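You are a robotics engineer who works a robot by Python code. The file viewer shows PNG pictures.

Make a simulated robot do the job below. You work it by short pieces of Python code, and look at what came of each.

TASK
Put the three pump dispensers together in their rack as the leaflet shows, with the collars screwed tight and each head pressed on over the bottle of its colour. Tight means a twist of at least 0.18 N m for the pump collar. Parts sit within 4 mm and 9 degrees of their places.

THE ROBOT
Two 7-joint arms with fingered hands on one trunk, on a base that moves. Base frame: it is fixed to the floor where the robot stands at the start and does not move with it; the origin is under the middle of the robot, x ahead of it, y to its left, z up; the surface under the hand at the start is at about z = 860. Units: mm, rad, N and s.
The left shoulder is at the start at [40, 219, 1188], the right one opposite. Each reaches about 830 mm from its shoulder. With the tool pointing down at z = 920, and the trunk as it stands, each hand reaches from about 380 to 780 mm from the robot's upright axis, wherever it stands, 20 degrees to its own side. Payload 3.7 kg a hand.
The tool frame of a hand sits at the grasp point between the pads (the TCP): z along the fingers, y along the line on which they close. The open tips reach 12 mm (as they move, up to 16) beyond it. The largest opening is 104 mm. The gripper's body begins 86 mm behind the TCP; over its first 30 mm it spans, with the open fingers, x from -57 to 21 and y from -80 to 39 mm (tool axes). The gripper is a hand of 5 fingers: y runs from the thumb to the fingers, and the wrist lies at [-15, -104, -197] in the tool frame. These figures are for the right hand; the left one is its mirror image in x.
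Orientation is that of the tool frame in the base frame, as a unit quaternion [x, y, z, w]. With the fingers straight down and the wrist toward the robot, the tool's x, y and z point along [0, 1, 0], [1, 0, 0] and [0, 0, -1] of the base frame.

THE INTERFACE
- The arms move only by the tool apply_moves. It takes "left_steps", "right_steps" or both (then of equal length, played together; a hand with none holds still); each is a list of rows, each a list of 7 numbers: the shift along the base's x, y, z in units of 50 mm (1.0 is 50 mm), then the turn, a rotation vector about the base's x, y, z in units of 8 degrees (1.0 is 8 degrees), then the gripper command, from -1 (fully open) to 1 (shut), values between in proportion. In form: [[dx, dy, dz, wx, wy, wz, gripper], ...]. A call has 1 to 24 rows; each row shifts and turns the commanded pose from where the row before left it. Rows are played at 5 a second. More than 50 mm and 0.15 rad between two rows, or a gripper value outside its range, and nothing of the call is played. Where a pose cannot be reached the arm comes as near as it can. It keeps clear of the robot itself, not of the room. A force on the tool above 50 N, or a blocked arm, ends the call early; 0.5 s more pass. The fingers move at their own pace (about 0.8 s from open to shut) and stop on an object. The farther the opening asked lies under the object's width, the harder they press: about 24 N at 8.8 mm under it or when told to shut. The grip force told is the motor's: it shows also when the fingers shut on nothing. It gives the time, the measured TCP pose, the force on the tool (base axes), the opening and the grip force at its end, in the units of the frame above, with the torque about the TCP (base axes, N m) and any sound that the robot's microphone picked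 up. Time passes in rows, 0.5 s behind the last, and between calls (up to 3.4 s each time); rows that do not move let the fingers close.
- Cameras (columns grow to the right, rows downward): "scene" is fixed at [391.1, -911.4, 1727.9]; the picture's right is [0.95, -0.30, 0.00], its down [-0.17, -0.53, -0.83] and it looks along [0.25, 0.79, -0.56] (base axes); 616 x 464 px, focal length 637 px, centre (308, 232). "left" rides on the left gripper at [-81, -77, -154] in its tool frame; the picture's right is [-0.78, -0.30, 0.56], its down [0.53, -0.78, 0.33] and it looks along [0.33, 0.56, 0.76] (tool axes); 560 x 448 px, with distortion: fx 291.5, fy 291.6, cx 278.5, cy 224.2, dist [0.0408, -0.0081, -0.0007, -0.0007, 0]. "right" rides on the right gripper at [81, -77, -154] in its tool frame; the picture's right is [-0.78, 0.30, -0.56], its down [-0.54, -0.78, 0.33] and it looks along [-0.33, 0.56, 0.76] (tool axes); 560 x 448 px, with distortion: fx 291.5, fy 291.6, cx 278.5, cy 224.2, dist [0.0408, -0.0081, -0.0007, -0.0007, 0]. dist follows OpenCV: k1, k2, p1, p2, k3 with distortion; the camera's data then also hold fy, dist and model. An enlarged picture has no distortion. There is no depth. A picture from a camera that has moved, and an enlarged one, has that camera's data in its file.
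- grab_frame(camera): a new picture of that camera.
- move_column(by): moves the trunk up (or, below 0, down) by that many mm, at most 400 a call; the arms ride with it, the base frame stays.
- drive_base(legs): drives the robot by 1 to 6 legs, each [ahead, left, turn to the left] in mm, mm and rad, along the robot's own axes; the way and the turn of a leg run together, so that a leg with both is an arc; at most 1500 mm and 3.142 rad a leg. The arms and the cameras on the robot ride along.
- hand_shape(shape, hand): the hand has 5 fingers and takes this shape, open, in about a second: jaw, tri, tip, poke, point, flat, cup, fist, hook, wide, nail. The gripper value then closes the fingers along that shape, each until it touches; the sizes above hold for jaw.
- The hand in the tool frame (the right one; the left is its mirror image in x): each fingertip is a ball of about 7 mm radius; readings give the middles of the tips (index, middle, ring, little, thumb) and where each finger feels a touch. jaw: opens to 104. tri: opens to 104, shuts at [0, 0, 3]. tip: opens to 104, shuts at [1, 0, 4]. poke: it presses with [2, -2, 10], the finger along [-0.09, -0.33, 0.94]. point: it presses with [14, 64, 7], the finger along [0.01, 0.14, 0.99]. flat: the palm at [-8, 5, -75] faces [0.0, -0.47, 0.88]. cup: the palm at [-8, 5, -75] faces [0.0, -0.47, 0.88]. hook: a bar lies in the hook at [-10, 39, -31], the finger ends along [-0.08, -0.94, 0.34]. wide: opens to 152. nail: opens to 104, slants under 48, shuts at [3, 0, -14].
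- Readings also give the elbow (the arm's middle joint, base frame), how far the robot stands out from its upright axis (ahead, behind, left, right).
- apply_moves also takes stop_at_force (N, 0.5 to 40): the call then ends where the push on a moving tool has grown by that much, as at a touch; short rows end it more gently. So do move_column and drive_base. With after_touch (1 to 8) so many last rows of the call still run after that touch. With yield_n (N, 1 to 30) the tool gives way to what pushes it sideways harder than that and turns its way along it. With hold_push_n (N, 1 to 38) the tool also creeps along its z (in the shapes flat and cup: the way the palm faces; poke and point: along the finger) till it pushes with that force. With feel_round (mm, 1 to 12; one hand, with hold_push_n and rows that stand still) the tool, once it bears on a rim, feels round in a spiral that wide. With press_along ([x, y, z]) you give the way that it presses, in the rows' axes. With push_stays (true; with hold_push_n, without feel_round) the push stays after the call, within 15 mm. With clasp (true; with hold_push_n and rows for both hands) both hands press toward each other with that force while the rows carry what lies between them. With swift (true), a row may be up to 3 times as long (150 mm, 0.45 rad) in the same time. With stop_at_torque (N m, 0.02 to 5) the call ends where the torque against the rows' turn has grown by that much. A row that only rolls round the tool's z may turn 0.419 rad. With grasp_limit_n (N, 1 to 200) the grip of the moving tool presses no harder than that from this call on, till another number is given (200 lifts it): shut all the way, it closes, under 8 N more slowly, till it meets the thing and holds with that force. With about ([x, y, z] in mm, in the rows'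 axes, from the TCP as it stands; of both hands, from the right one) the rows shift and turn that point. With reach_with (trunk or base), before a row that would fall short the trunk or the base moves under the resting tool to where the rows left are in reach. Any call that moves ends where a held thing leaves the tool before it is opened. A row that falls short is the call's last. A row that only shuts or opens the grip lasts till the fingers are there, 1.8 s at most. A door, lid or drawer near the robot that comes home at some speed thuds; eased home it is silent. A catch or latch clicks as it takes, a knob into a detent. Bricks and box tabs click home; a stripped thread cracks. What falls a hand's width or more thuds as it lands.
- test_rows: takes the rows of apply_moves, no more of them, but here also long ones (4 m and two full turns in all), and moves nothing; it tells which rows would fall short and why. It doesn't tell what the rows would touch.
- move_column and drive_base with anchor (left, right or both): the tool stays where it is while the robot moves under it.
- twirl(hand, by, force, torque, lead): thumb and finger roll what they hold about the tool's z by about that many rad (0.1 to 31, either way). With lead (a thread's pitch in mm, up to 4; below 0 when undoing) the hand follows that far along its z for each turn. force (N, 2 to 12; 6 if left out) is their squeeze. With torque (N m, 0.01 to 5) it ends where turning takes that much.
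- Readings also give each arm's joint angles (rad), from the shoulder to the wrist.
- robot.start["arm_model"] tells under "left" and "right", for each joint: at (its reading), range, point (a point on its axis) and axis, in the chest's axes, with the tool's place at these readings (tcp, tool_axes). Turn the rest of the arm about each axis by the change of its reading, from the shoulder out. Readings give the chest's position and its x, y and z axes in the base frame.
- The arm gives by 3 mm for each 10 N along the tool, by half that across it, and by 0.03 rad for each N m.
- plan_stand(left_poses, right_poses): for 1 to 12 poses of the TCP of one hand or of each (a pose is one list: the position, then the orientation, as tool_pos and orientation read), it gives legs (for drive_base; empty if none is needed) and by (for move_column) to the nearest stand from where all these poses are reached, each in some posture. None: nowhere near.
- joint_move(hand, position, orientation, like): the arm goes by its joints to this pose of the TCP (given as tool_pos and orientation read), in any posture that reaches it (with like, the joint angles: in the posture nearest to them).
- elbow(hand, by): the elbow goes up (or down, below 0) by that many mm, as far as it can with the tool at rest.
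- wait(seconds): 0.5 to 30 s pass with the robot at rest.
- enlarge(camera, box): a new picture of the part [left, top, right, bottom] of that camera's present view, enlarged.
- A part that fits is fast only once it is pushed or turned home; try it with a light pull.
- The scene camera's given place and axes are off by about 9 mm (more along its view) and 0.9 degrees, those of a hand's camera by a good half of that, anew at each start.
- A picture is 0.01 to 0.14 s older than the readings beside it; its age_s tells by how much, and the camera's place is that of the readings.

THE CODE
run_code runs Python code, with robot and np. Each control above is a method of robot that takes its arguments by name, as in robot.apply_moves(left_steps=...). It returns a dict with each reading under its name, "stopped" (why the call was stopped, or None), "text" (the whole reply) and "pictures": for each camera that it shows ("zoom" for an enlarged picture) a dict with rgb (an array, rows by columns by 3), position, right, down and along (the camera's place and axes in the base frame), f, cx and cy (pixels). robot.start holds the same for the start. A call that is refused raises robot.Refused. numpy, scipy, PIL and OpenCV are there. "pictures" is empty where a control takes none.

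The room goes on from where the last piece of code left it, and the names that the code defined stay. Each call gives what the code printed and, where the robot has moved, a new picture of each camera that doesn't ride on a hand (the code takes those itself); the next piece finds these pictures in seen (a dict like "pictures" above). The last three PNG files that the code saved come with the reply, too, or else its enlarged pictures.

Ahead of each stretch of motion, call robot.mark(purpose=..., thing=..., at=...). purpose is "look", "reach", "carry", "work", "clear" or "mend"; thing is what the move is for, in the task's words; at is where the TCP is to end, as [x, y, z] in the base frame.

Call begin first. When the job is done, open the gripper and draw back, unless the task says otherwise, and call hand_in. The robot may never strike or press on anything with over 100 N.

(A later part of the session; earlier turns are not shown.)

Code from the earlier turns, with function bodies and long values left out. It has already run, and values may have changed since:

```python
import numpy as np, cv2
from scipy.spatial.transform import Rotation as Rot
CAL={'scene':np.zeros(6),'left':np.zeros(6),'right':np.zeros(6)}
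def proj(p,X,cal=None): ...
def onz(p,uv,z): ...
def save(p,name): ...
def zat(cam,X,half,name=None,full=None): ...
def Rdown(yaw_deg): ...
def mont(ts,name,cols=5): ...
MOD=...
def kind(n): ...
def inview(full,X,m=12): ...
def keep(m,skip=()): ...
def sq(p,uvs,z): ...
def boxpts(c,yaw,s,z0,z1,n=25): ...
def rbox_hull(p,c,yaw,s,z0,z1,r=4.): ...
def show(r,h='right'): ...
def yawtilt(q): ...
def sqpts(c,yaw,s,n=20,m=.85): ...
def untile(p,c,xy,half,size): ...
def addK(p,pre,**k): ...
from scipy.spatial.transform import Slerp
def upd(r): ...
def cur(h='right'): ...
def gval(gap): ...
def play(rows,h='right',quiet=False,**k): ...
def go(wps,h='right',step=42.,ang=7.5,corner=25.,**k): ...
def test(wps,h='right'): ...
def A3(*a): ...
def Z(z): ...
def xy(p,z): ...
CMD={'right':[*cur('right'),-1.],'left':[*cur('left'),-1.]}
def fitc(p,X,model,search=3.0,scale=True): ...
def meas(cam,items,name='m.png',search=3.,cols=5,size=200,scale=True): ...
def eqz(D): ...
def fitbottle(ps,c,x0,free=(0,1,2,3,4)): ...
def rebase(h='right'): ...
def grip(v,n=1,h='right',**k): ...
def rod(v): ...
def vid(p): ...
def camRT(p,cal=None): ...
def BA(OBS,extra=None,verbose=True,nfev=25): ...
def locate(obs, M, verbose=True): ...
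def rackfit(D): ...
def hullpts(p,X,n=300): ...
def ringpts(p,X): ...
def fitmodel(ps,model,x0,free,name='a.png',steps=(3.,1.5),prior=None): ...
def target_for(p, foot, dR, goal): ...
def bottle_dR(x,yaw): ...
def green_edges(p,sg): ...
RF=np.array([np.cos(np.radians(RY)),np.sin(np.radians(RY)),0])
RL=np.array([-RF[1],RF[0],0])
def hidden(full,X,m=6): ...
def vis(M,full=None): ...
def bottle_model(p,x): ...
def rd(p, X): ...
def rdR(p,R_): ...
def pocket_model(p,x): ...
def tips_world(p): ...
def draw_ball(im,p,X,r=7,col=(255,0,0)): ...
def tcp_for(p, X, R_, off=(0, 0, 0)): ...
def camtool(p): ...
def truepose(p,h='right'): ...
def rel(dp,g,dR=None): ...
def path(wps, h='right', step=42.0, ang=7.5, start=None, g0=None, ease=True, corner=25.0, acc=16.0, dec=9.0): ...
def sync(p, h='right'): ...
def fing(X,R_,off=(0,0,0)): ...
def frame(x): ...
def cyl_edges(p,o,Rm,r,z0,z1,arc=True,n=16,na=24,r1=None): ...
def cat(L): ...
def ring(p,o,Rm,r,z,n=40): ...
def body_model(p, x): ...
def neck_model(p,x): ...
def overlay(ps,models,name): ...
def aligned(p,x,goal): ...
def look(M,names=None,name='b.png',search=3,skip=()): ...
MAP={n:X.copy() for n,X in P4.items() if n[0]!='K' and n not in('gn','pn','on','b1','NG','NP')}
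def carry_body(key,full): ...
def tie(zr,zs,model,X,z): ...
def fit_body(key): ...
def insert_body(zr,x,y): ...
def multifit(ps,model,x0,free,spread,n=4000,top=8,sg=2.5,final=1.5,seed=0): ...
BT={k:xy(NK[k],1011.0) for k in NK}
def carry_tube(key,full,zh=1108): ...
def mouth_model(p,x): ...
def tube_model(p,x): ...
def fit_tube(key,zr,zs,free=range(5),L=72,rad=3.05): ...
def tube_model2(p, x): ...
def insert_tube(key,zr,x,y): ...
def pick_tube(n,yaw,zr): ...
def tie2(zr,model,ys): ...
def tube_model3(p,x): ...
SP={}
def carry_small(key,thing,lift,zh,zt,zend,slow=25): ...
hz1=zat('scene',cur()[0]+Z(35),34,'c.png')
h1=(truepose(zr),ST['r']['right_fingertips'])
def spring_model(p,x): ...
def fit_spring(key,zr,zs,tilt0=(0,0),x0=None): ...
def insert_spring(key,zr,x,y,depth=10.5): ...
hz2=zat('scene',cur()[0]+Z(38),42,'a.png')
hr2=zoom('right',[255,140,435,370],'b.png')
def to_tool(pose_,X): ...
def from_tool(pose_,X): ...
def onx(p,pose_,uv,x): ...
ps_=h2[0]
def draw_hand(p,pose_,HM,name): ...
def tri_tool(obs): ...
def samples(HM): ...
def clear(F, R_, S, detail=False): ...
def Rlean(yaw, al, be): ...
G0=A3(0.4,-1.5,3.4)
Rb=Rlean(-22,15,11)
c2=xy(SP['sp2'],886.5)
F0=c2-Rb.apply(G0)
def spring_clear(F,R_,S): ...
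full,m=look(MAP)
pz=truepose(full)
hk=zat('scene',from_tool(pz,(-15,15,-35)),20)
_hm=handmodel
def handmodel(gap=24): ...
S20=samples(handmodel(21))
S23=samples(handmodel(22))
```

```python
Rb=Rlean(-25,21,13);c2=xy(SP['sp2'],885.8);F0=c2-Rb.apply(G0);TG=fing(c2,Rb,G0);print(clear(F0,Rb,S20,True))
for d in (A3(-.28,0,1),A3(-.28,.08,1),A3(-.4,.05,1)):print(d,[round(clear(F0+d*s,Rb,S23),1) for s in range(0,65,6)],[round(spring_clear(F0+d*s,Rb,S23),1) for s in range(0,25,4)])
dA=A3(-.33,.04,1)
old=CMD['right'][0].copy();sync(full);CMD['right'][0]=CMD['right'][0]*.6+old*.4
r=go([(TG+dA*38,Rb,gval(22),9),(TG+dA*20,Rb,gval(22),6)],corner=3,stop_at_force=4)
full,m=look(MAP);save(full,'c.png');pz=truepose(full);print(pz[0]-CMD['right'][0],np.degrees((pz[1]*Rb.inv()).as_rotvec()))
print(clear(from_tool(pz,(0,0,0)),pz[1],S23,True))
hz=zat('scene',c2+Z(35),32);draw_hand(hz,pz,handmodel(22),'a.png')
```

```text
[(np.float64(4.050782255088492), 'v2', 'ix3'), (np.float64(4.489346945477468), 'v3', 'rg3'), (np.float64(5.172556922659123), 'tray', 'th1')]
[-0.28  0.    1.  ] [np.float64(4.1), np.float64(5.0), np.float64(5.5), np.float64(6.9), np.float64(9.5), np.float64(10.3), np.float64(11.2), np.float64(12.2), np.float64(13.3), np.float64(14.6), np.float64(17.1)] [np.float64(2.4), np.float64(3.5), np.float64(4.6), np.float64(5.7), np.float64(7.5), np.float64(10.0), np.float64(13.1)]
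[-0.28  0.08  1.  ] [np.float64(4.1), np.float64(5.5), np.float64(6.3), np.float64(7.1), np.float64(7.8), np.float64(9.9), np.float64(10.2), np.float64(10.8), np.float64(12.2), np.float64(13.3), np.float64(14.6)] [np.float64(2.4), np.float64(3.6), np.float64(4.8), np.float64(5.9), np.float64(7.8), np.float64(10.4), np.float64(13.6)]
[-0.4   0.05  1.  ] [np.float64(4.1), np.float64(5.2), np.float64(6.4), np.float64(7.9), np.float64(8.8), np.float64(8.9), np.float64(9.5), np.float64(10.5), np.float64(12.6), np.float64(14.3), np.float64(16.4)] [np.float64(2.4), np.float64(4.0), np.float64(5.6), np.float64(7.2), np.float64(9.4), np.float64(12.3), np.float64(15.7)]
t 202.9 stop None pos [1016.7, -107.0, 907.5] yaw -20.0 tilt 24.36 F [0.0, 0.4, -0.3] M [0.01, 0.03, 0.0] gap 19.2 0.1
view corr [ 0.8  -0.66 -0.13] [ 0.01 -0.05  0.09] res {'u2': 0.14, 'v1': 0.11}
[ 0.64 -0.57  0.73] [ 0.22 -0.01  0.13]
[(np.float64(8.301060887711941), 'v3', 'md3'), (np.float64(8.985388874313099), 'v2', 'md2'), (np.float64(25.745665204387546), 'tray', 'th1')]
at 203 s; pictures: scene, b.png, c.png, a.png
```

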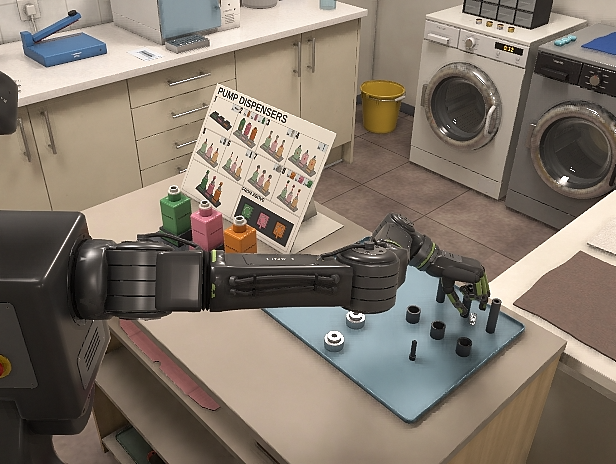

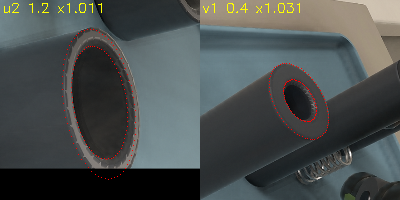

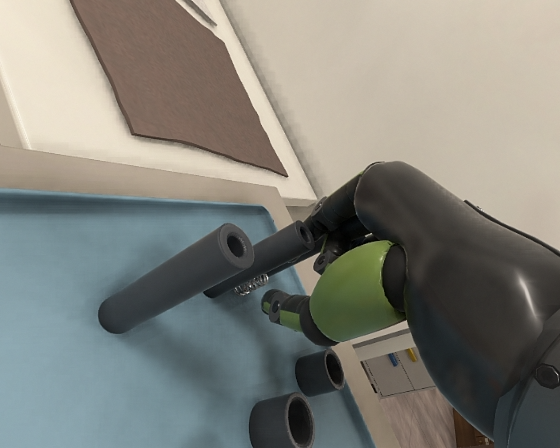

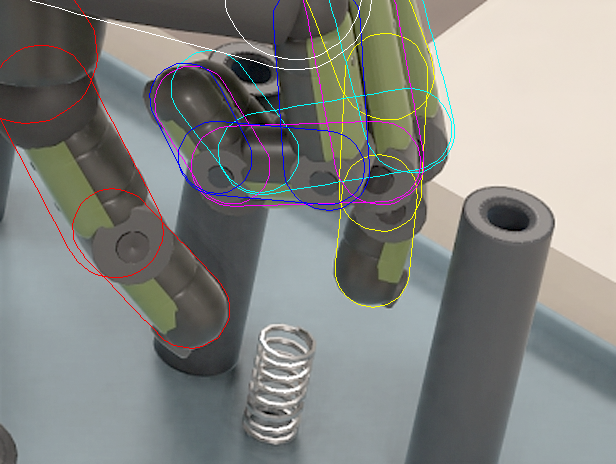

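```python
old=CMD['right'][0].copy();sync(full);CMD['right'][0]=CMD['right'][0]*.8+old*.2
r=go([(TG,Rb,gval(22),5)],corner=1,stop_at_force=3);print(r['right_touch'] if 'right_touch' in r else None)
full,m=look(MAP);pz=truepose(full);print(pz[0]-TG,np.degrees((pz[1]*Rb.inv()).as_rotvec()))
print(clear(from_tool(pz,(0,0,0)),pz[1],S23,True),to_tool(pz,c2)-G0)
hz=zat('scene',c2+Z(25),28);draw_hand(hz,pz,handmodel(22),'a.png');zr=zat('right',c2,40,'c.png')
```

```text
t 204.2 stop None pos [1024.1, -108.8, 886.5] yaw -20.0 tilt 24.58 F [-0.1, -0.2, -0.1] M [-0.01, 0.0, 0.03] gap 19.2 0.1
None
view corr [ 0.29 -0.88  0.97] [0.07 0.1  0.04] res {'u2': 0.3, 'u3': 0.18}
[0.11 0.67 0.06] [-0.11  0.43 -0.1 ]
[(np.float64(4.030812431799176), 'v2', 'md1'), (np.float64(4.467527038262261), 'v3', 'rg3'), (np.float64(5.174041021828383), 'tray', 'th1')] [-0.61  0.1   0.27]
at 204 s; pictures: scene, b.png, a.png, c.png
```

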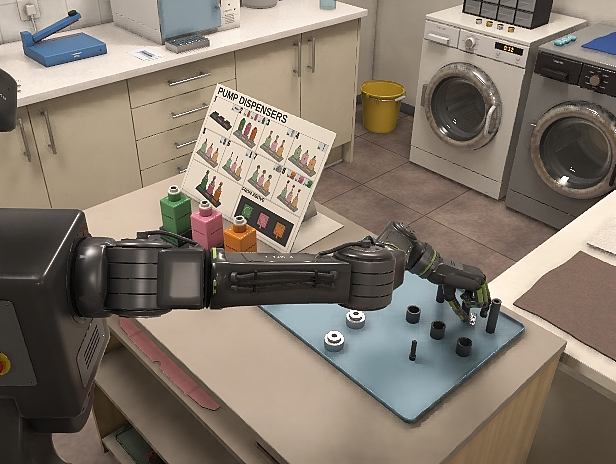

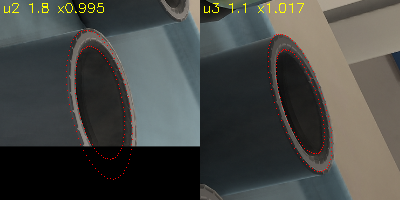

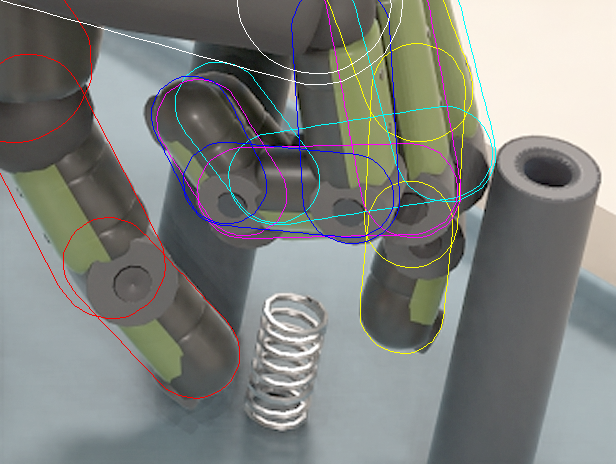

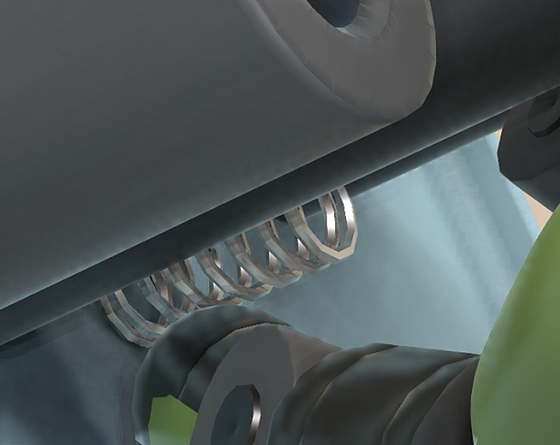

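```python
r=grip(1,1,grasp_limit_n=4);print(r['right_touch'],r['right_fingertips'])
hz=zat('scene',c2+Z(10),20,'a.png');zr=zat('right',c2,40,'c.png')
```

```text
t 205.3 stop None pos [1024.2, -109.0, 886.4] yaw -20.1 tilt 24.60 F [-0.2, 0.6, 0.2] M [0.02, 0.0, -0.01] gap 7.6 4.0
[[0.7, 6.4, 2.9], None, None, None, [1.0, -6.6, 3.5]] [[2.0, 11.5, 4.1], [-9.2, -3.7, -49.6], [-25.1, -7.7, -59.3], [-36.2, -8.0, -65.3], [-0.5, -11.5, 2.9]]
at 205 s; pictures: scene, a.png, c.png
```

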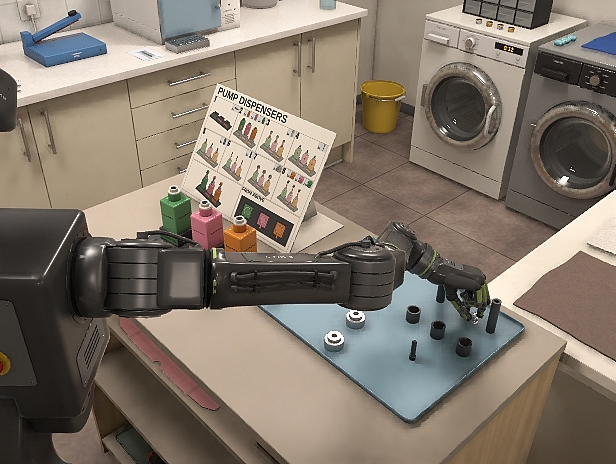

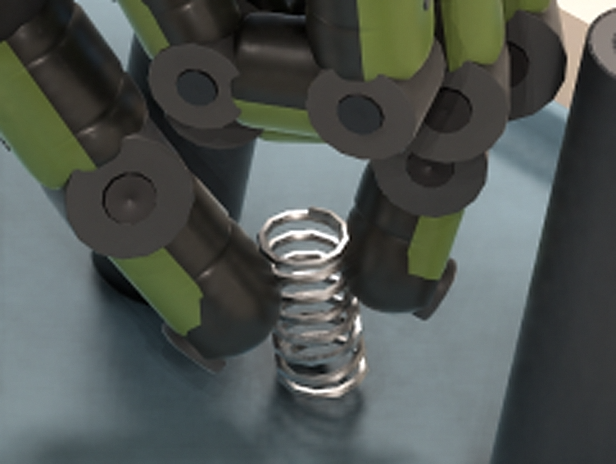

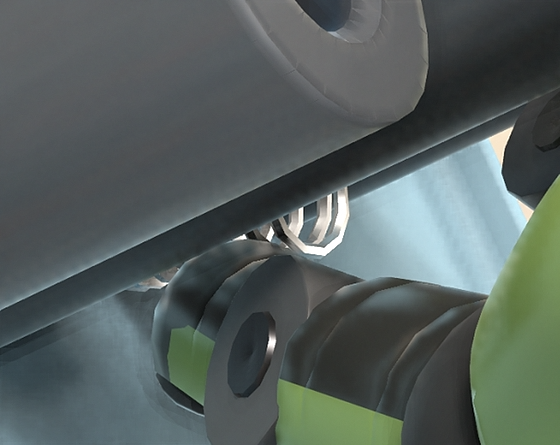

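```python
CMD['right'][:2]=[pz[0],pz[1]]
Rk=Rlean(44,5,13);TO=fing(BT['O']+Z(28),Rk,G0)
robot.mark(purpose='carry',thing='spring',at=list(TO-Z(19)))
wps=[(TG+dA*22,Rb,1,8),(TG+dA*80,Rb,1,20),(xy(TO,1058)-120*RL+10*RF,Slerp([0,1],Rot.concatenate([Rb,Rk]))(.75),1),(xy(TO,1058),Rk,1),(TO,Rk,1,12)]
r=go(wps,corner=12);print(r['right_touch'],r['right_joint angles'])
zr=zat('right',BT['O']+Z(12),40);zs=zat('scene',BT['O']+Z(14),19)
T,Rt=truepose(zr);x,y=fit_spring('O',zr,zs,x0=[*(from_tool((T,Rt),G0)-Z(18.5)),0,0,5.8,24.5])
```

```text
t 210.9 stop None pos [620.2, 190.0, 1039.8] yaw 44.7 tilt 14.02 F [-0.9, -0.2, -0.3] M [-0.01, -0.02, -0.05] gap 3.3 4.2
[[1.3, 6.7, 3.4], None, None, None, [0.6, -4.8, 4.3]] [1.454, 0.972, -1.354, 2.073, -2.347, 1.841, -1.813]
tie [ 621.83  189.87 1011.  ] [ 2.18 -2.44  0.  ]
[ 621.35  188.72 1040.11]
spring [ 620.48  190.6  1021.06   -1.42   -1.38    5.8    24.5 ]
at 211 s; pictures: scene, a.png
```

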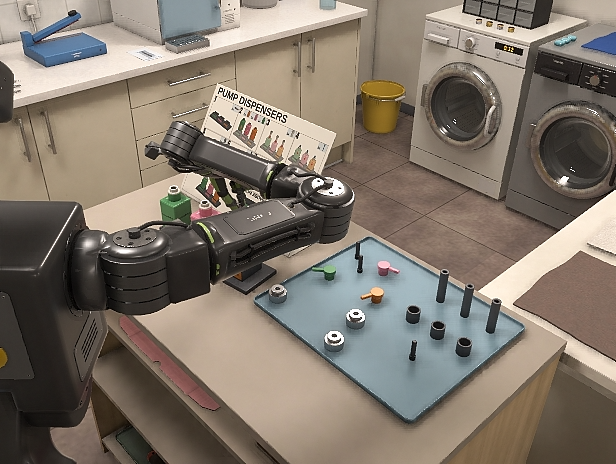

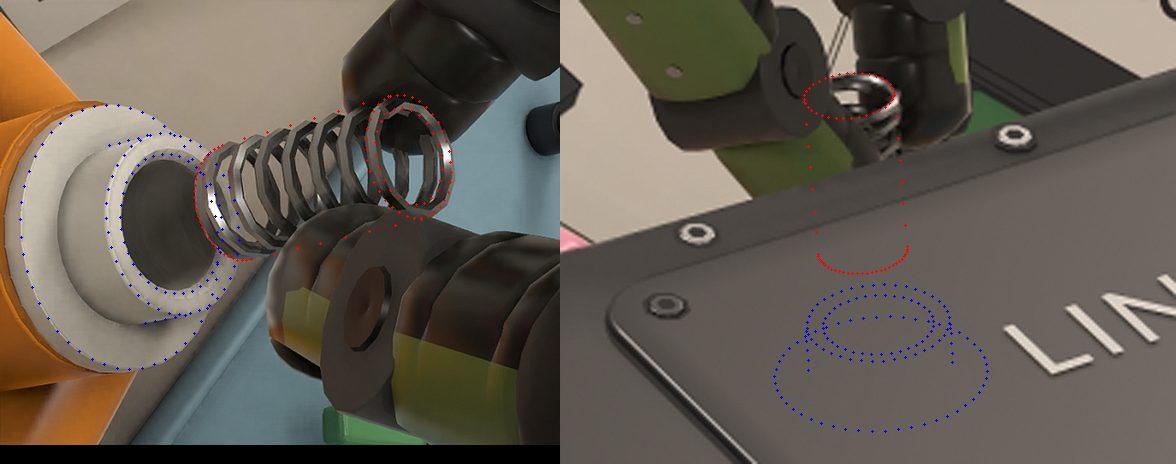

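```python
zr=insert_spring('O',zr,x,y,depth=8.5)
```

```text
[ 623.16  187.51 1032.97]
t 213.1 stop None pos [623.2, 189.1, 1019.3] yaw 44.7 tilt 12.06 F [-0.1, 0.0, 0.7] M [-0.01, -0.02, -0.02] gap 3.5 3.9
[[1.0, 6.8, 4.0], None, None, None, [0.9, -5.1, 3.5]]
[ 622.01  190.03 1020.06]
at 213 s; pictures: scene, a.png, b.png
```

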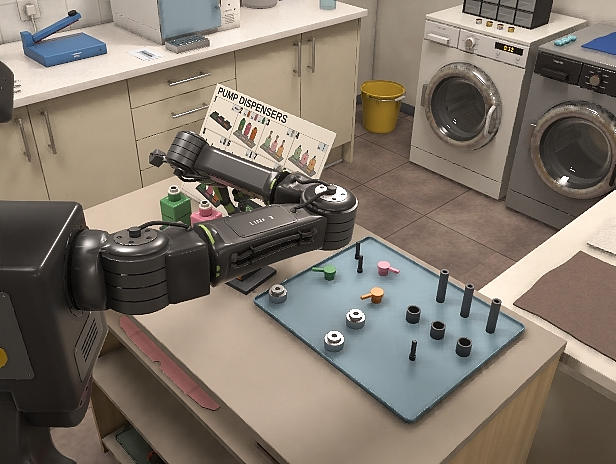

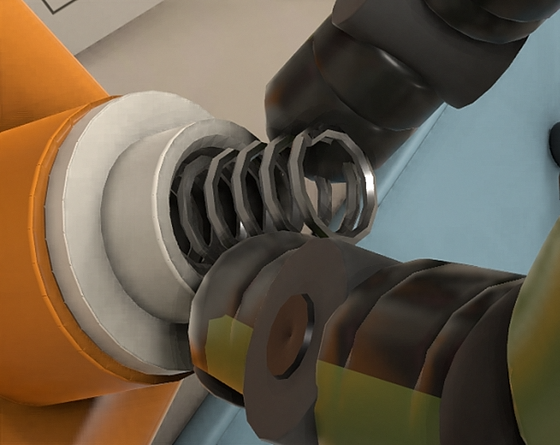

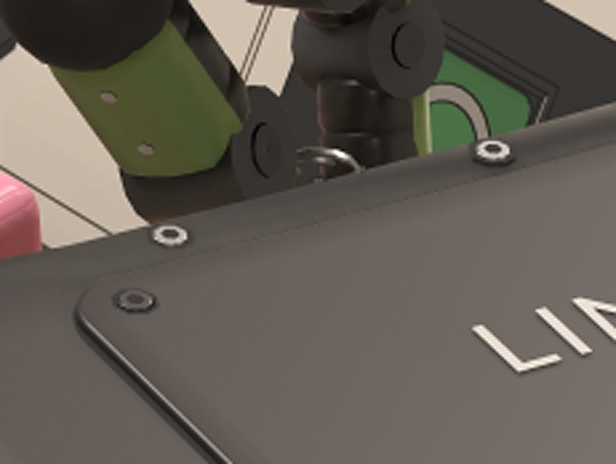

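```python
robot.mark(purpose='clear',thing='spring',at=list(cur()[0]+Z(35)))
r=grip(gval(24));print(r['chest position'])
zr=zat('right',BT['O']+Z(3),40,'c.png')
m2=meas('scene',{n:MAP[n] for n in('s1','s2','s3')},'b.png')
def stem_model(p,x):
    # x: foot xyz, tilts, shaft radius, length, piston radius, piston height
    o=np.array(x[:3]);Rm=frame(x)
    return cat([cyl_edges(p,o,Rm,x[5],x[8]+5,x[6]-4,arc=False,n=20),cyl_edges(p,o,Rm,x[7],.3,x[8]-1,n=5,na=20),ring(p,o,Rm,3.2,x[6],16)])
s3z=zat('scene',MAP['s3']-Z(22),20)
x=fitmodel([s3z],stem_model,[*MAP['s3'][:2],867.3,0,0,4.7,45.5,6.1,8],(5,6,7,2),name='a.png');print(x,MAP['s3'])
```

```text
t 214.3 stop None pos [623.3, 189.1, 1019.7] yaw 44.7 tilt 12.06 F [-0.1, -0.5, 0.1] M [-0.01, -0.03, 0.02] gap 23.5 0.0
[180.4, -170.7, 1203.7]
[ 864.2  -163.96  868.22    0.      0.      4.68   44.82    6.1     8.  ] [ 864.2  -163.96  913.15]
at 214 s; pictures: scene, c.png, b.png, a.png
```

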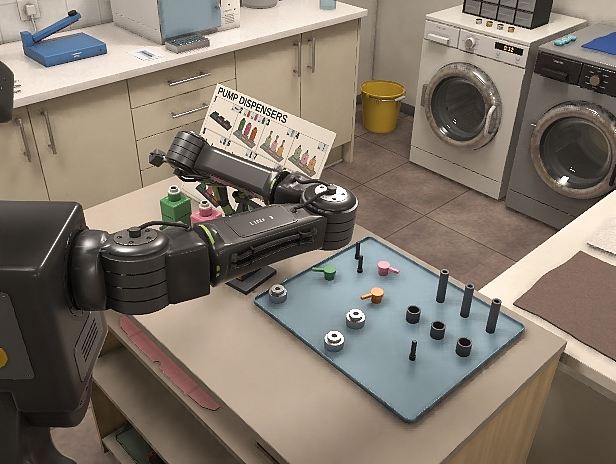

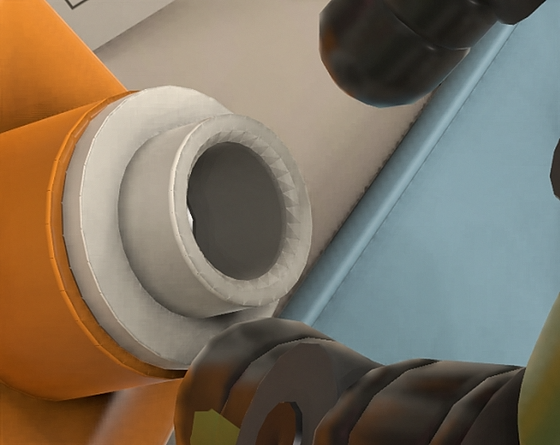

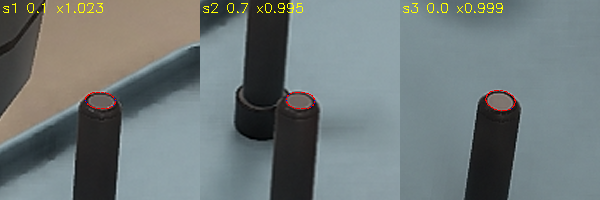

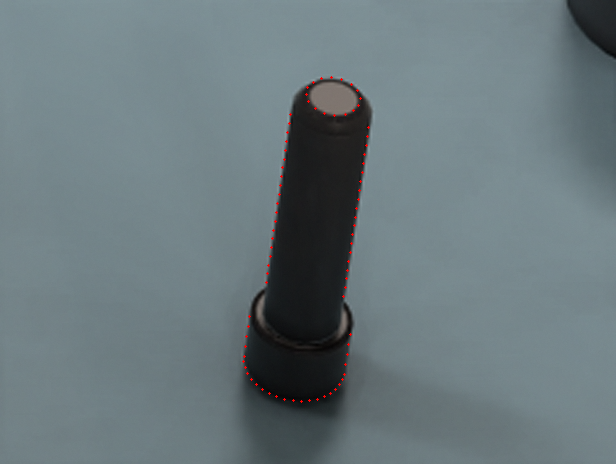

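```python
def approach_small(n,yaw,thing,down,gap,zr,hover=14,zt=1052,G=None,via=None):
    G=G0 if G is None else G
    sync(zr);T,Rt=CMD['right'][:2];b=MAP[n];Rb=Rdown(yaw)
    robot.mark(purpose='reach',thing=thing,at=list(fing(b-Z(down),Rb,G)))
    pre=xy(BT['O'],zt)-110*RL+10*RF if via is None else via
    f=np.linalg.norm((pre-T)[:2])/(np.linalg.norm((pre-T)[:2])+np.linalg.norm((pre-b)[:2]))
    H=fing(b+Z(hover),Rb,G);d=(b-pre)*[1,1,0];d/=np.linalg.norm(d)
    r=go([(xy(T,zt),Rt,CMD['right'][2]),(pre,Slerp([0,1],Rot.concatenate([Rt,Rb]))(f),gval(gap+2)),(H+Z(45)-14*d,Rb,gval(gap+2)),(H,Rb,gval(gap+2),16)],corner=20)
    full,m=look(MAP);old=CMD['right'][0].copy();sync(full);print('err',CMD['right'][0]-old,'seen',onz(*m[n],b[2])-b if n in m else None)
    CMD['right'][0]=CMD['right'][0]*.65+old*.35
    T=fing(b-Z(down),Rb,G);r=go([(T,Rb,gval(gap),10)],corner=4)
    full,m=look(MAP);pz=truepose(full);q=to_tool(pz,(onz(*m[n],b[2]) if n in m else b)-Z(down));e=pz[1].apply(q-G);print('in fingers',q,'e',e,r['right_fingertips'])
    save(full,'c.png');return e
GS=A3(0.4,-1.0,3.4)
e=approach_small('s3',-8,'stem',9,20,zr,G=GS)
```

```text
t 218.8 stop None pos [865.4, -165.1, 928.2] yaw -8.0 tilt 0.11 F [1.0, 0.2, -0.8] M [0.02, 0.01, -0.03] gap 22.5 0.0
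view corr [ 0.63  0.25 -0.06] [ 0.   -0.02  0.11] res {'u1': 0.11, 'u2': 0.03, 'u3': 0.11, 'v2': 0.08, 'v3': 0.14}
err [ 1.02 -0.41  0.57] seen [-0.26  0.34  0.  ]
t 219.9 stop None pos [864.5, -163.3, 904.9] yaw -7.9 tilt 0.11 F [-0.4, 0.2, 0.5] M [0.0, 0.03, 0.02] gap 20.2 0.0
view corr [ 0.26  0.   -0.  ] [ 0.01 -0.03  0.07] res {'u1': 0.07, 'u2': 0.04, 'u3': 0.1, 'v2': 0.09, 'v3': 0.1}
in fingers [ 0.42 -1.13  3.19] e [-0.13  0.03  0.21] [[0.4, 17.0, 4.0], [-9.0, -4.3, -48.5], [-24.8, -6.8, -54.7], [-37.0, -8.3, -61.0], [-0.4, -18.2, 3.2]]
at 220 s; pictures: scene, b.png, c.png
```

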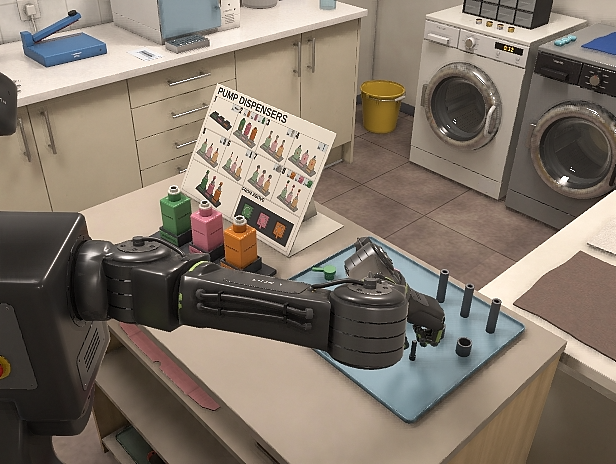

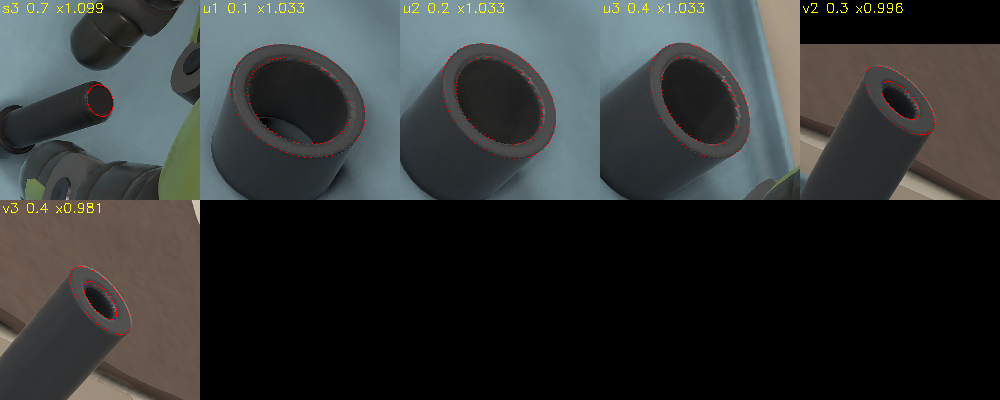

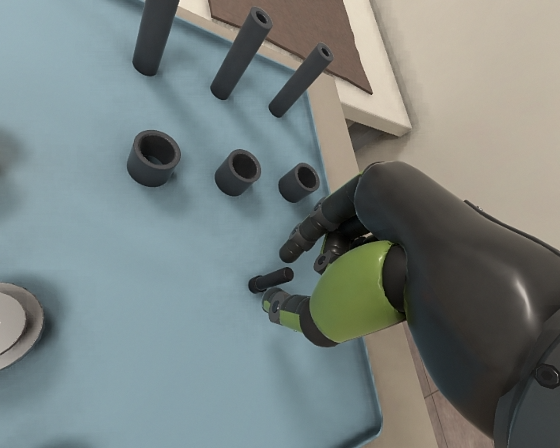

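```python
MOD['u']=[(14.0,0),(10.6,0)]
def pinch(e,gap,f=4):
    assert np.linalg.norm(e)<2.5
    r=play(([rel(e,gval(gap-4))] if np.linalg.norm(e)>.9 else [])+[rel((0,0,0),1)],grasp_limit_n=f);print(r['right_touch'],r['right_fingertips'])
    assert r['right_touch'][0] is not None and r['right_touch'][4] is not None
def stem_model(p,x):
    o=np.array(x[:3]);Rm=frame(x)
    L=[cyl_edges(p,o,Rm,4.68,13 if p['cam']=='right' else 11,24,arc=False,n=10),cyl_edges(p,o,Rm,6.1,.3,7,n=6,na=24)]
    if p['cam']=='right':L.append(ring(p,o,Rm,3.3,44.9,16));L.append(cyl_edges(p,o,Rm,6.1,7.8,8,n=2,na=12))
    return cat(L)
def fit_stem(key,zr,zs,ym=None):
    y=BT[key]+[0.06,0.2,0] if ym is None else ym
    y=tie2(zr,mouth_model,y);pz=truepose(zr);print(pz[0])
    x=multifit([zr,zs],stem_model,[*from_tool(pz,GS+[0,0,36]),0,0],range(5),[3,3,2,5,5],n=2500,top=8,sg=2.5);print('stem',x)
    overlay([zr,zs],[(stem_model,x),(mouth_model,y)],'a.png');return x,y
mS2=meas('scene',{'B'+k:X for k,X in BT.items()},'c.png')
for k in BT:
    p=mS2['B'+k][0];BT[k]=fitmodel([p],mouth_model,BT[k],(0,1),name=None);
print(BT)
pinch(e,20);MAP.pop('s3')
carry_small('G','stem',60,1056,1074,1036)
zr=zat('right',BT['G']+Z(20),45);zs=zat('scene',BT['G']+Z(20),22)
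x,y=fit_stem('G',zr,zs,BT['G'])
```

```text
{'G': array([ 508.93,  358.09, 1011.  ]), 'P': array([ 564.33,  275.04, 1011.  ]), 'O': array([ 622.17,  190.88, 1011.  ])}
t 221.2 stop None pos [864.5, -163.6, 904.9] yaw -8.0 tilt 0.11 F [-0.6, 0.3, -0.3] M [0.05, -0.02, 0.01] gap 3.1 3.8
[[1.2, 3.1, 4.8], None, None, None, [1.4, -5.7, 3.1]] [[1.0, 8.2, 5.2], [-8.3, -2.7, -52.1], [-25.1, -6.7, -59.6], [-36.2, -7.9, -66.2], [0.1, -11.6, 2.7]]
t 226.7 stop None pos [509.7, 356.2, 1056.1] yaw 58.3 tilt 0.36 F [0.5, 1.0, -0.7] M [0.03, 0.04, 0.0] gap 0.6 3.7
[[0.6, 2.5, 5.2], None, None, None, [1.2, -6.2, 4.0]] [1.506, 0.518, -1.274, 1.52, -2.248, 1.574, -2.012]
tie [ 508.93  358.09 1011.  ] [ 0.36 -0.68  0.  ]
[ 510.12  356.49 1054.94]
stem [ 509.73  355.27 1018.43    0.8    -1.53]
at 227 s; pictures: scene, c.png, a.png
```

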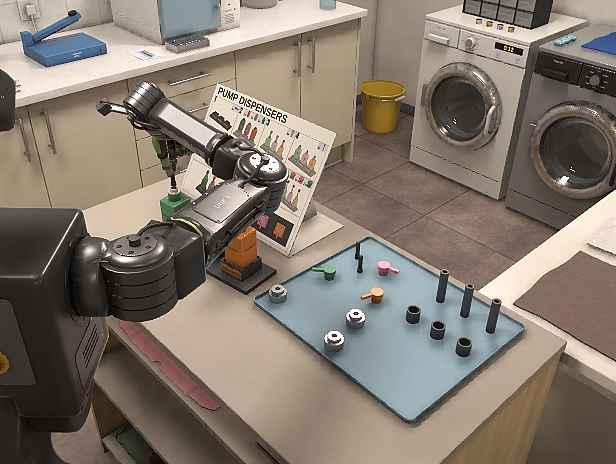

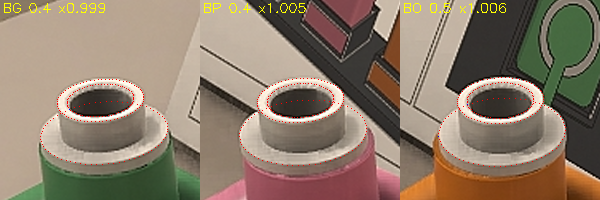

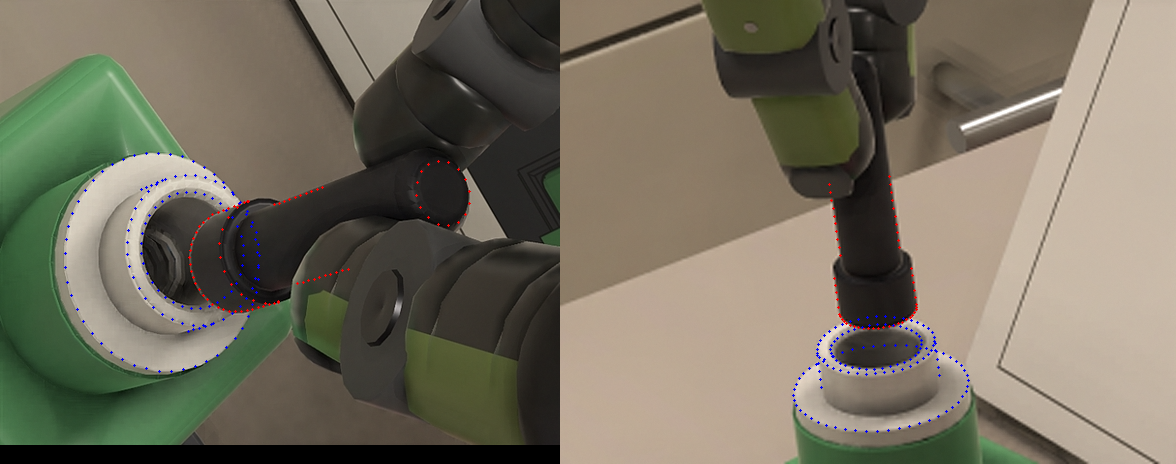

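```python
def insert_stem(key,zr,x,y,depth=13):
    sync(zr);T,Rt=aligned(zr,x,y+Z(2.5));print(T)
    rows=path([(T,Rt,1,2.5),(T-Z(2.5+depth),Rt,1)],step=3,corner=1,ease=False)
    r=play(rows,stop_at_force=2.);print(r['right_touch'],r.get('right_mean force'))
    zr=zat('right',BT[key]+Z(12),42,'a.png');zs=zat('scene',BT[key]+Z(14),20,'b.png');print(truepose(zr)[0]);return zr
zr=insert_stem('G',zr,x,y)
```

```text
[ 510.29  359.82 1049.97]
t 228.8 stop stopped in row 8 (right hand): the force on the tool changed by as much as was asked; the commanded pose now lies on the row's line, as far along as the tool got pos [509.4, 362.8, 1046.8] yaw 58.3 tilt 1.40 F [-0.9, 0.1, 1.9] M [-0.01, 0.03, -0.01] gap 0.7 3.9
[[1.5, 2.3, 3.3], None, None, None, [0.4, -6.1, 5.1]] None
[ 509.73  361.94 1048.06]
at 229 s; pictures: scene, a.png, b.png
```

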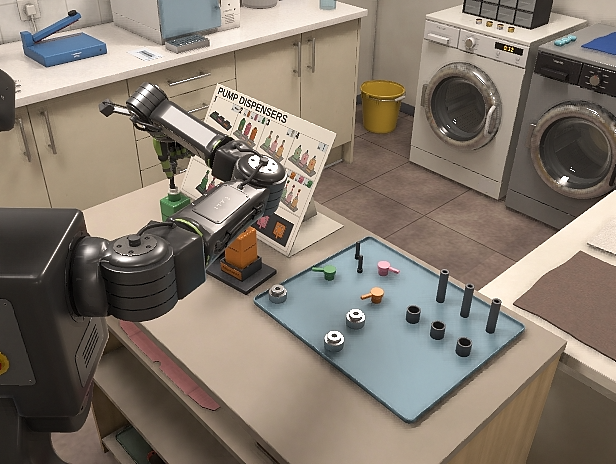

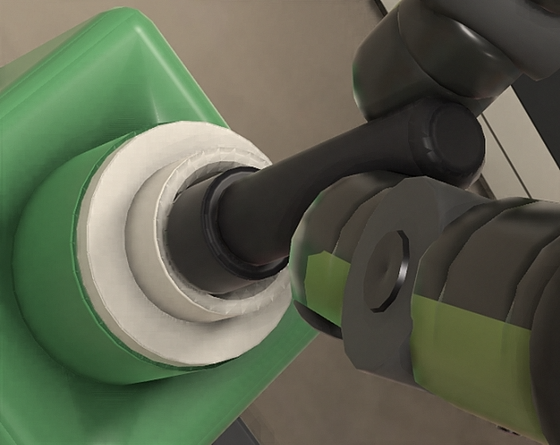

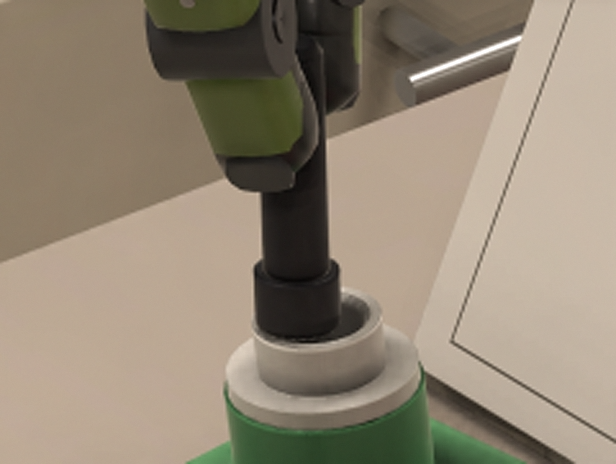

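```python
zr=zat('right',BT['G']+Z(16),45);zs=zat('scene',BT['G']+Z(16),22)
ys=fitmodel([zs],mouth_model,BT['G'],(0,1),name=None);print(ys)
y=tie2(zr,mouth_model,BT['G']);pz=truepose(zr);print(pz[0])
x=multifit([zr,zs],stem_model,[506.5,359.5,1011,0,4],range(5),[3,3,1.5,5,5],n=3000,top=8,sg=2.5);print('stem',x)
overlay([zr,zs],[(stem_model,x),(mouth_model,y)],'a.png')
```

```text
[ 508.96  358.11 1011.  ]
tie [ 508.93  358.09 1011.  ] [ 0.78 -0.92  0.  ]
[ 510.51  361.03 1048.06]
stem [ 506.16  357.85 1010.76   -1.49    4.6 ]
at 229 s; pictures: a.png
```

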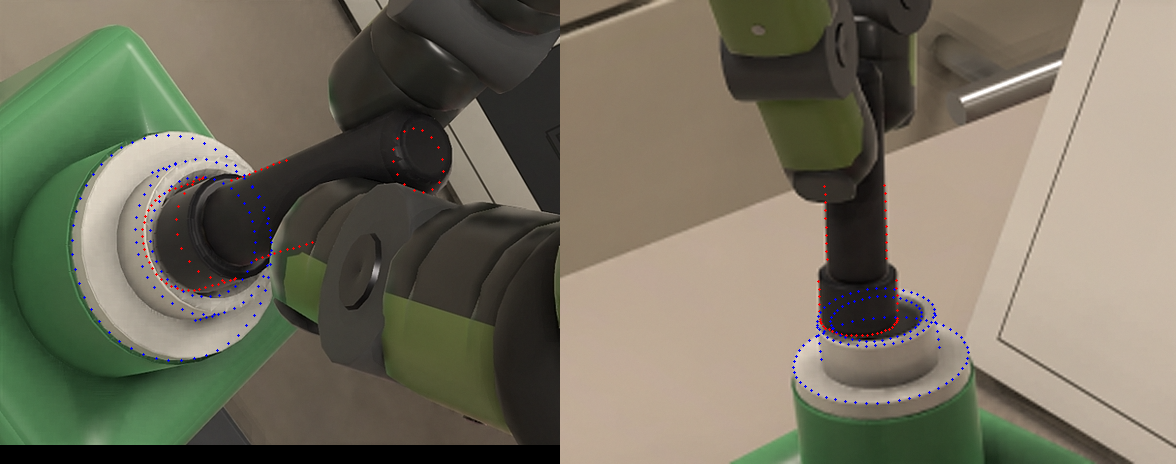

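```python
za=zat('right',BT['G']+Z(3),24);zb=zat('scene',BT['G']+Z(3),11)
save(np.clip((za['rgb']/255.)**.6*255,0,255).astype(np.uint8),'a.png');save(np.clip((zb['rgb']/255.)**.6*255,0,255).astype(np.uint8),'b.png')
overlay([za,zb],[(stem_model,x),(mouth_model,y)],'c.png')
```

```text
at 229 s; pictures: a.png, b.png, c.png
```

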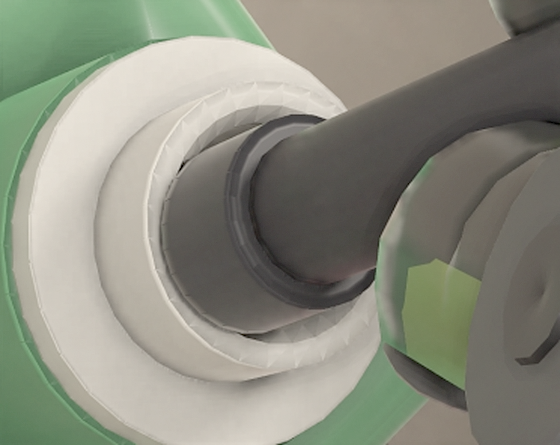

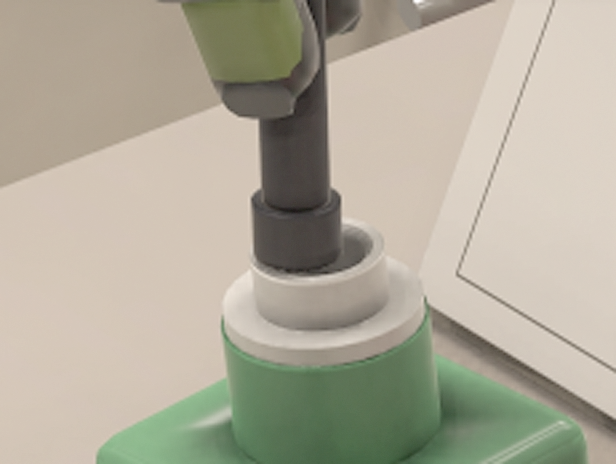

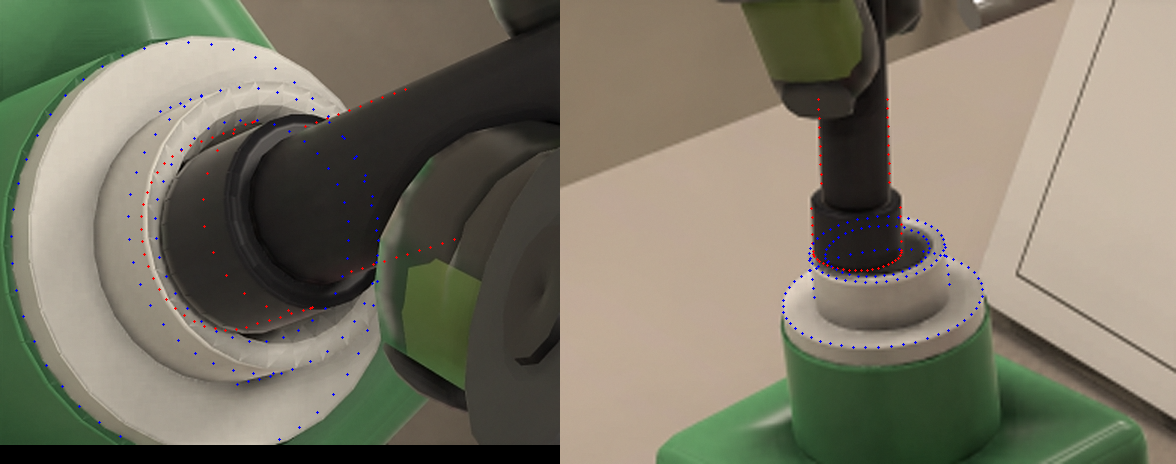

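```python
def arc(p,o,Rm,r,z,near=True,half=75,n=20):
    A,t=camRT(p);c=Rm.inv().apply(t-o);az=np.arctan2(c[1],c[0])+(0 if near else np.pi);a=az+np.radians(np.linspace(-half,half,n))
    u=proj(p,Rm.apply(np.c_[r*np.cos(a),r*np.sin(a),np.full(n,z)])+o);d=np.gradient(u,axis=0);d/=np.linalg.norm(d,axis=1)[:,None];return u,np.c_[d[:,1],-d[:,0]]
def mouth_model(p,x):
    o=np.array(x[:3]);I=Rot.identity()
    return cat([ring(p,o,I,9.3,-.3,36),arc(p,o,I,7.45,-.4,True,80,14),arc(p,o,I,7.2,-1.3,False,80,14),arc(p,o,I,9.4,-8.2,True,80,24),arc(p,o,I,13.85,-8.3,True,130,40),arc(p,o,I,13.85,-11.2,True,60,16),cyl_edges(p,o,I,9.4,-7,-1,arc=False,n=5)])
def tie2(zr,model,ys):
    v=vid(zr);CAL[v]=np.zeros(6);yr=multifit([zr],model,ys,(0,1),[3.5,3.5],n=300,top=5,sg=2);CAL[v]=np.r_[ys-yr,0,0,0];print('tie',ys,ys-yr);return np.array(ys)
y=tie2(zr,mouth_model,BT['G']);print(truepose(zr)[0])
x=multifit([zr,zs],stem_model,[506.2,358,1011,-1,4],range(5),[2,2,1.5,4,4],n=2000,top=8,sg=2.5);print('stem',x)
overlay([zr,zs],[(stem_model,x),(mouth_model,y)],'a.png')
```

```text
tie [ 508.93  358.09 1011.  ] [-0.56 -1.19  0.  ]
[ 509.16  360.76 1048.06]
stem [ 506.11  357.35 1010.85   -3.18    4.68]
at 229 s; pictures: a.png
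```

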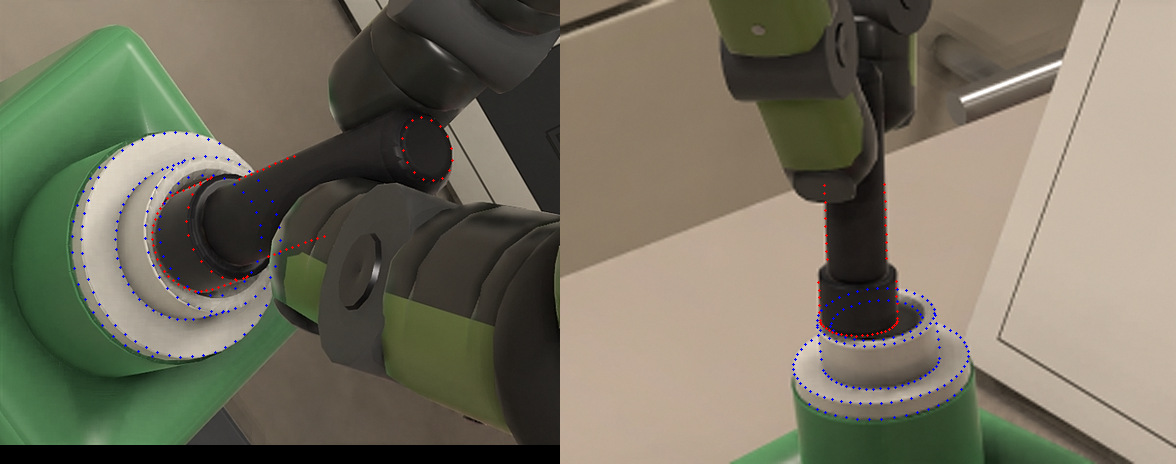

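```python
robot.mark(purpose='mend',thing='stem',at=[510,359.5,1036])
sync(zr);x3=x.copy();x3[3:5]*=.6;x3[:2]=x[:2]*.7+y[:2]*.3
T,Rt=aligned(zr,x3,y+Z(2.2));T0,R0_=CMD['right'][:2];print(T0,T)
r=go([(T0+Z(1.8),R0_,1,2.5),(T,Rt,1,4)],corner=1)
def check_stem(key,x0):
    zr=zat('right',BT[key]+Z(16),45);zs=zat('scene',BT[key]+Z(16),22)
    y=tie2(zr,mouth_model,BT[key]);print(truepose(zr)[0])
    x=multifit([zr,zs],stem_model,x0,range(5),[2.5,2.5,1.5,4,4],n=2000,top=8,sg=2.5);print('stem',x,'off',x[:3]-y)
    overlay([zr,zs],[(stem_model,x),(mouth_model,y)],'a.png');return zr,x,y
zr,x,y=check_stem('G',[*(y+Z(2.2)),0,0])
```

```text
[ 509.16  360.76 1048.06] [ 509.31  360.03 1050.56]
t 230.2 stop None pos [510.5, 360.0, 1048.4] yaw 58.4 tilt 1.70 F [-0.2, 0.1, -1.0] M [-0.01, -0.04, -0.01] gap 0.6 4.3
tie [ 508.93  358.09 1011.  ] [-0.73 -0.11  0.  ]
[ 508.58  359.91 1049.93]
stem [ 508.44  357.96 1011.81   -1.03    0.41] off [-0.48 -0.13  0.81]
at 230 s; pictures: scene, a.png
```

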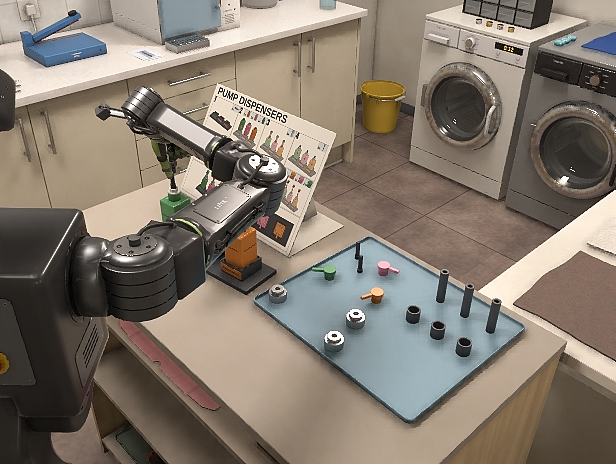

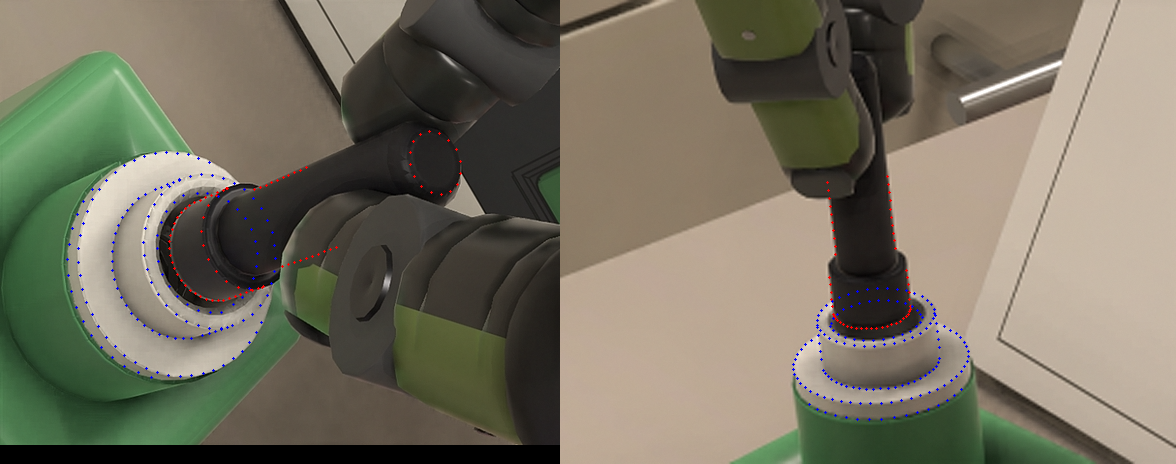

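```python
robot.mark(purpose='carry',thing='stem',at=[509,359.5,1036])
def lower_stem(key,zr,x,y,depth=13,gain=.7):
    sync(zr);T,Rt=CMD['right'][:2];d=(y-x[:3])*[gain,gain,1]
    rows=path([(T+d*[1,1,.6],Rt,1,2),(T+d-Z(depth),Rt,1)],step=3,corner=1,ease=False)
    r=play(rows,stop_at_force=2.);print(r['right_touch'])
    zr=zat('right',BT[key]+Z(12),42,'a.png');zs=zat('scene',BT[key]+Z(14),20,'b.png');print(truepose(zr)[0],truepose(zr)[0]-T);return zr
zr=lower_stem('G',zr,x,y)
```

```text
t 231.6 stop None pos [510.0, 360.2, 1035.6] yaw 58.4 tilt 1.70 F [0.1, -0.2, -0.2] M [0.02, 0.0, 0.01] gap 0.6 4.1
[[0.8, 3.0, 5.4], None, None, None, [1.3, -5.6, 3.8]]
[ 508.61  361.45 1035.28] [  0.04   1.55 -14.65]
at 232 s; pictures: scene, a.png, b.png
```

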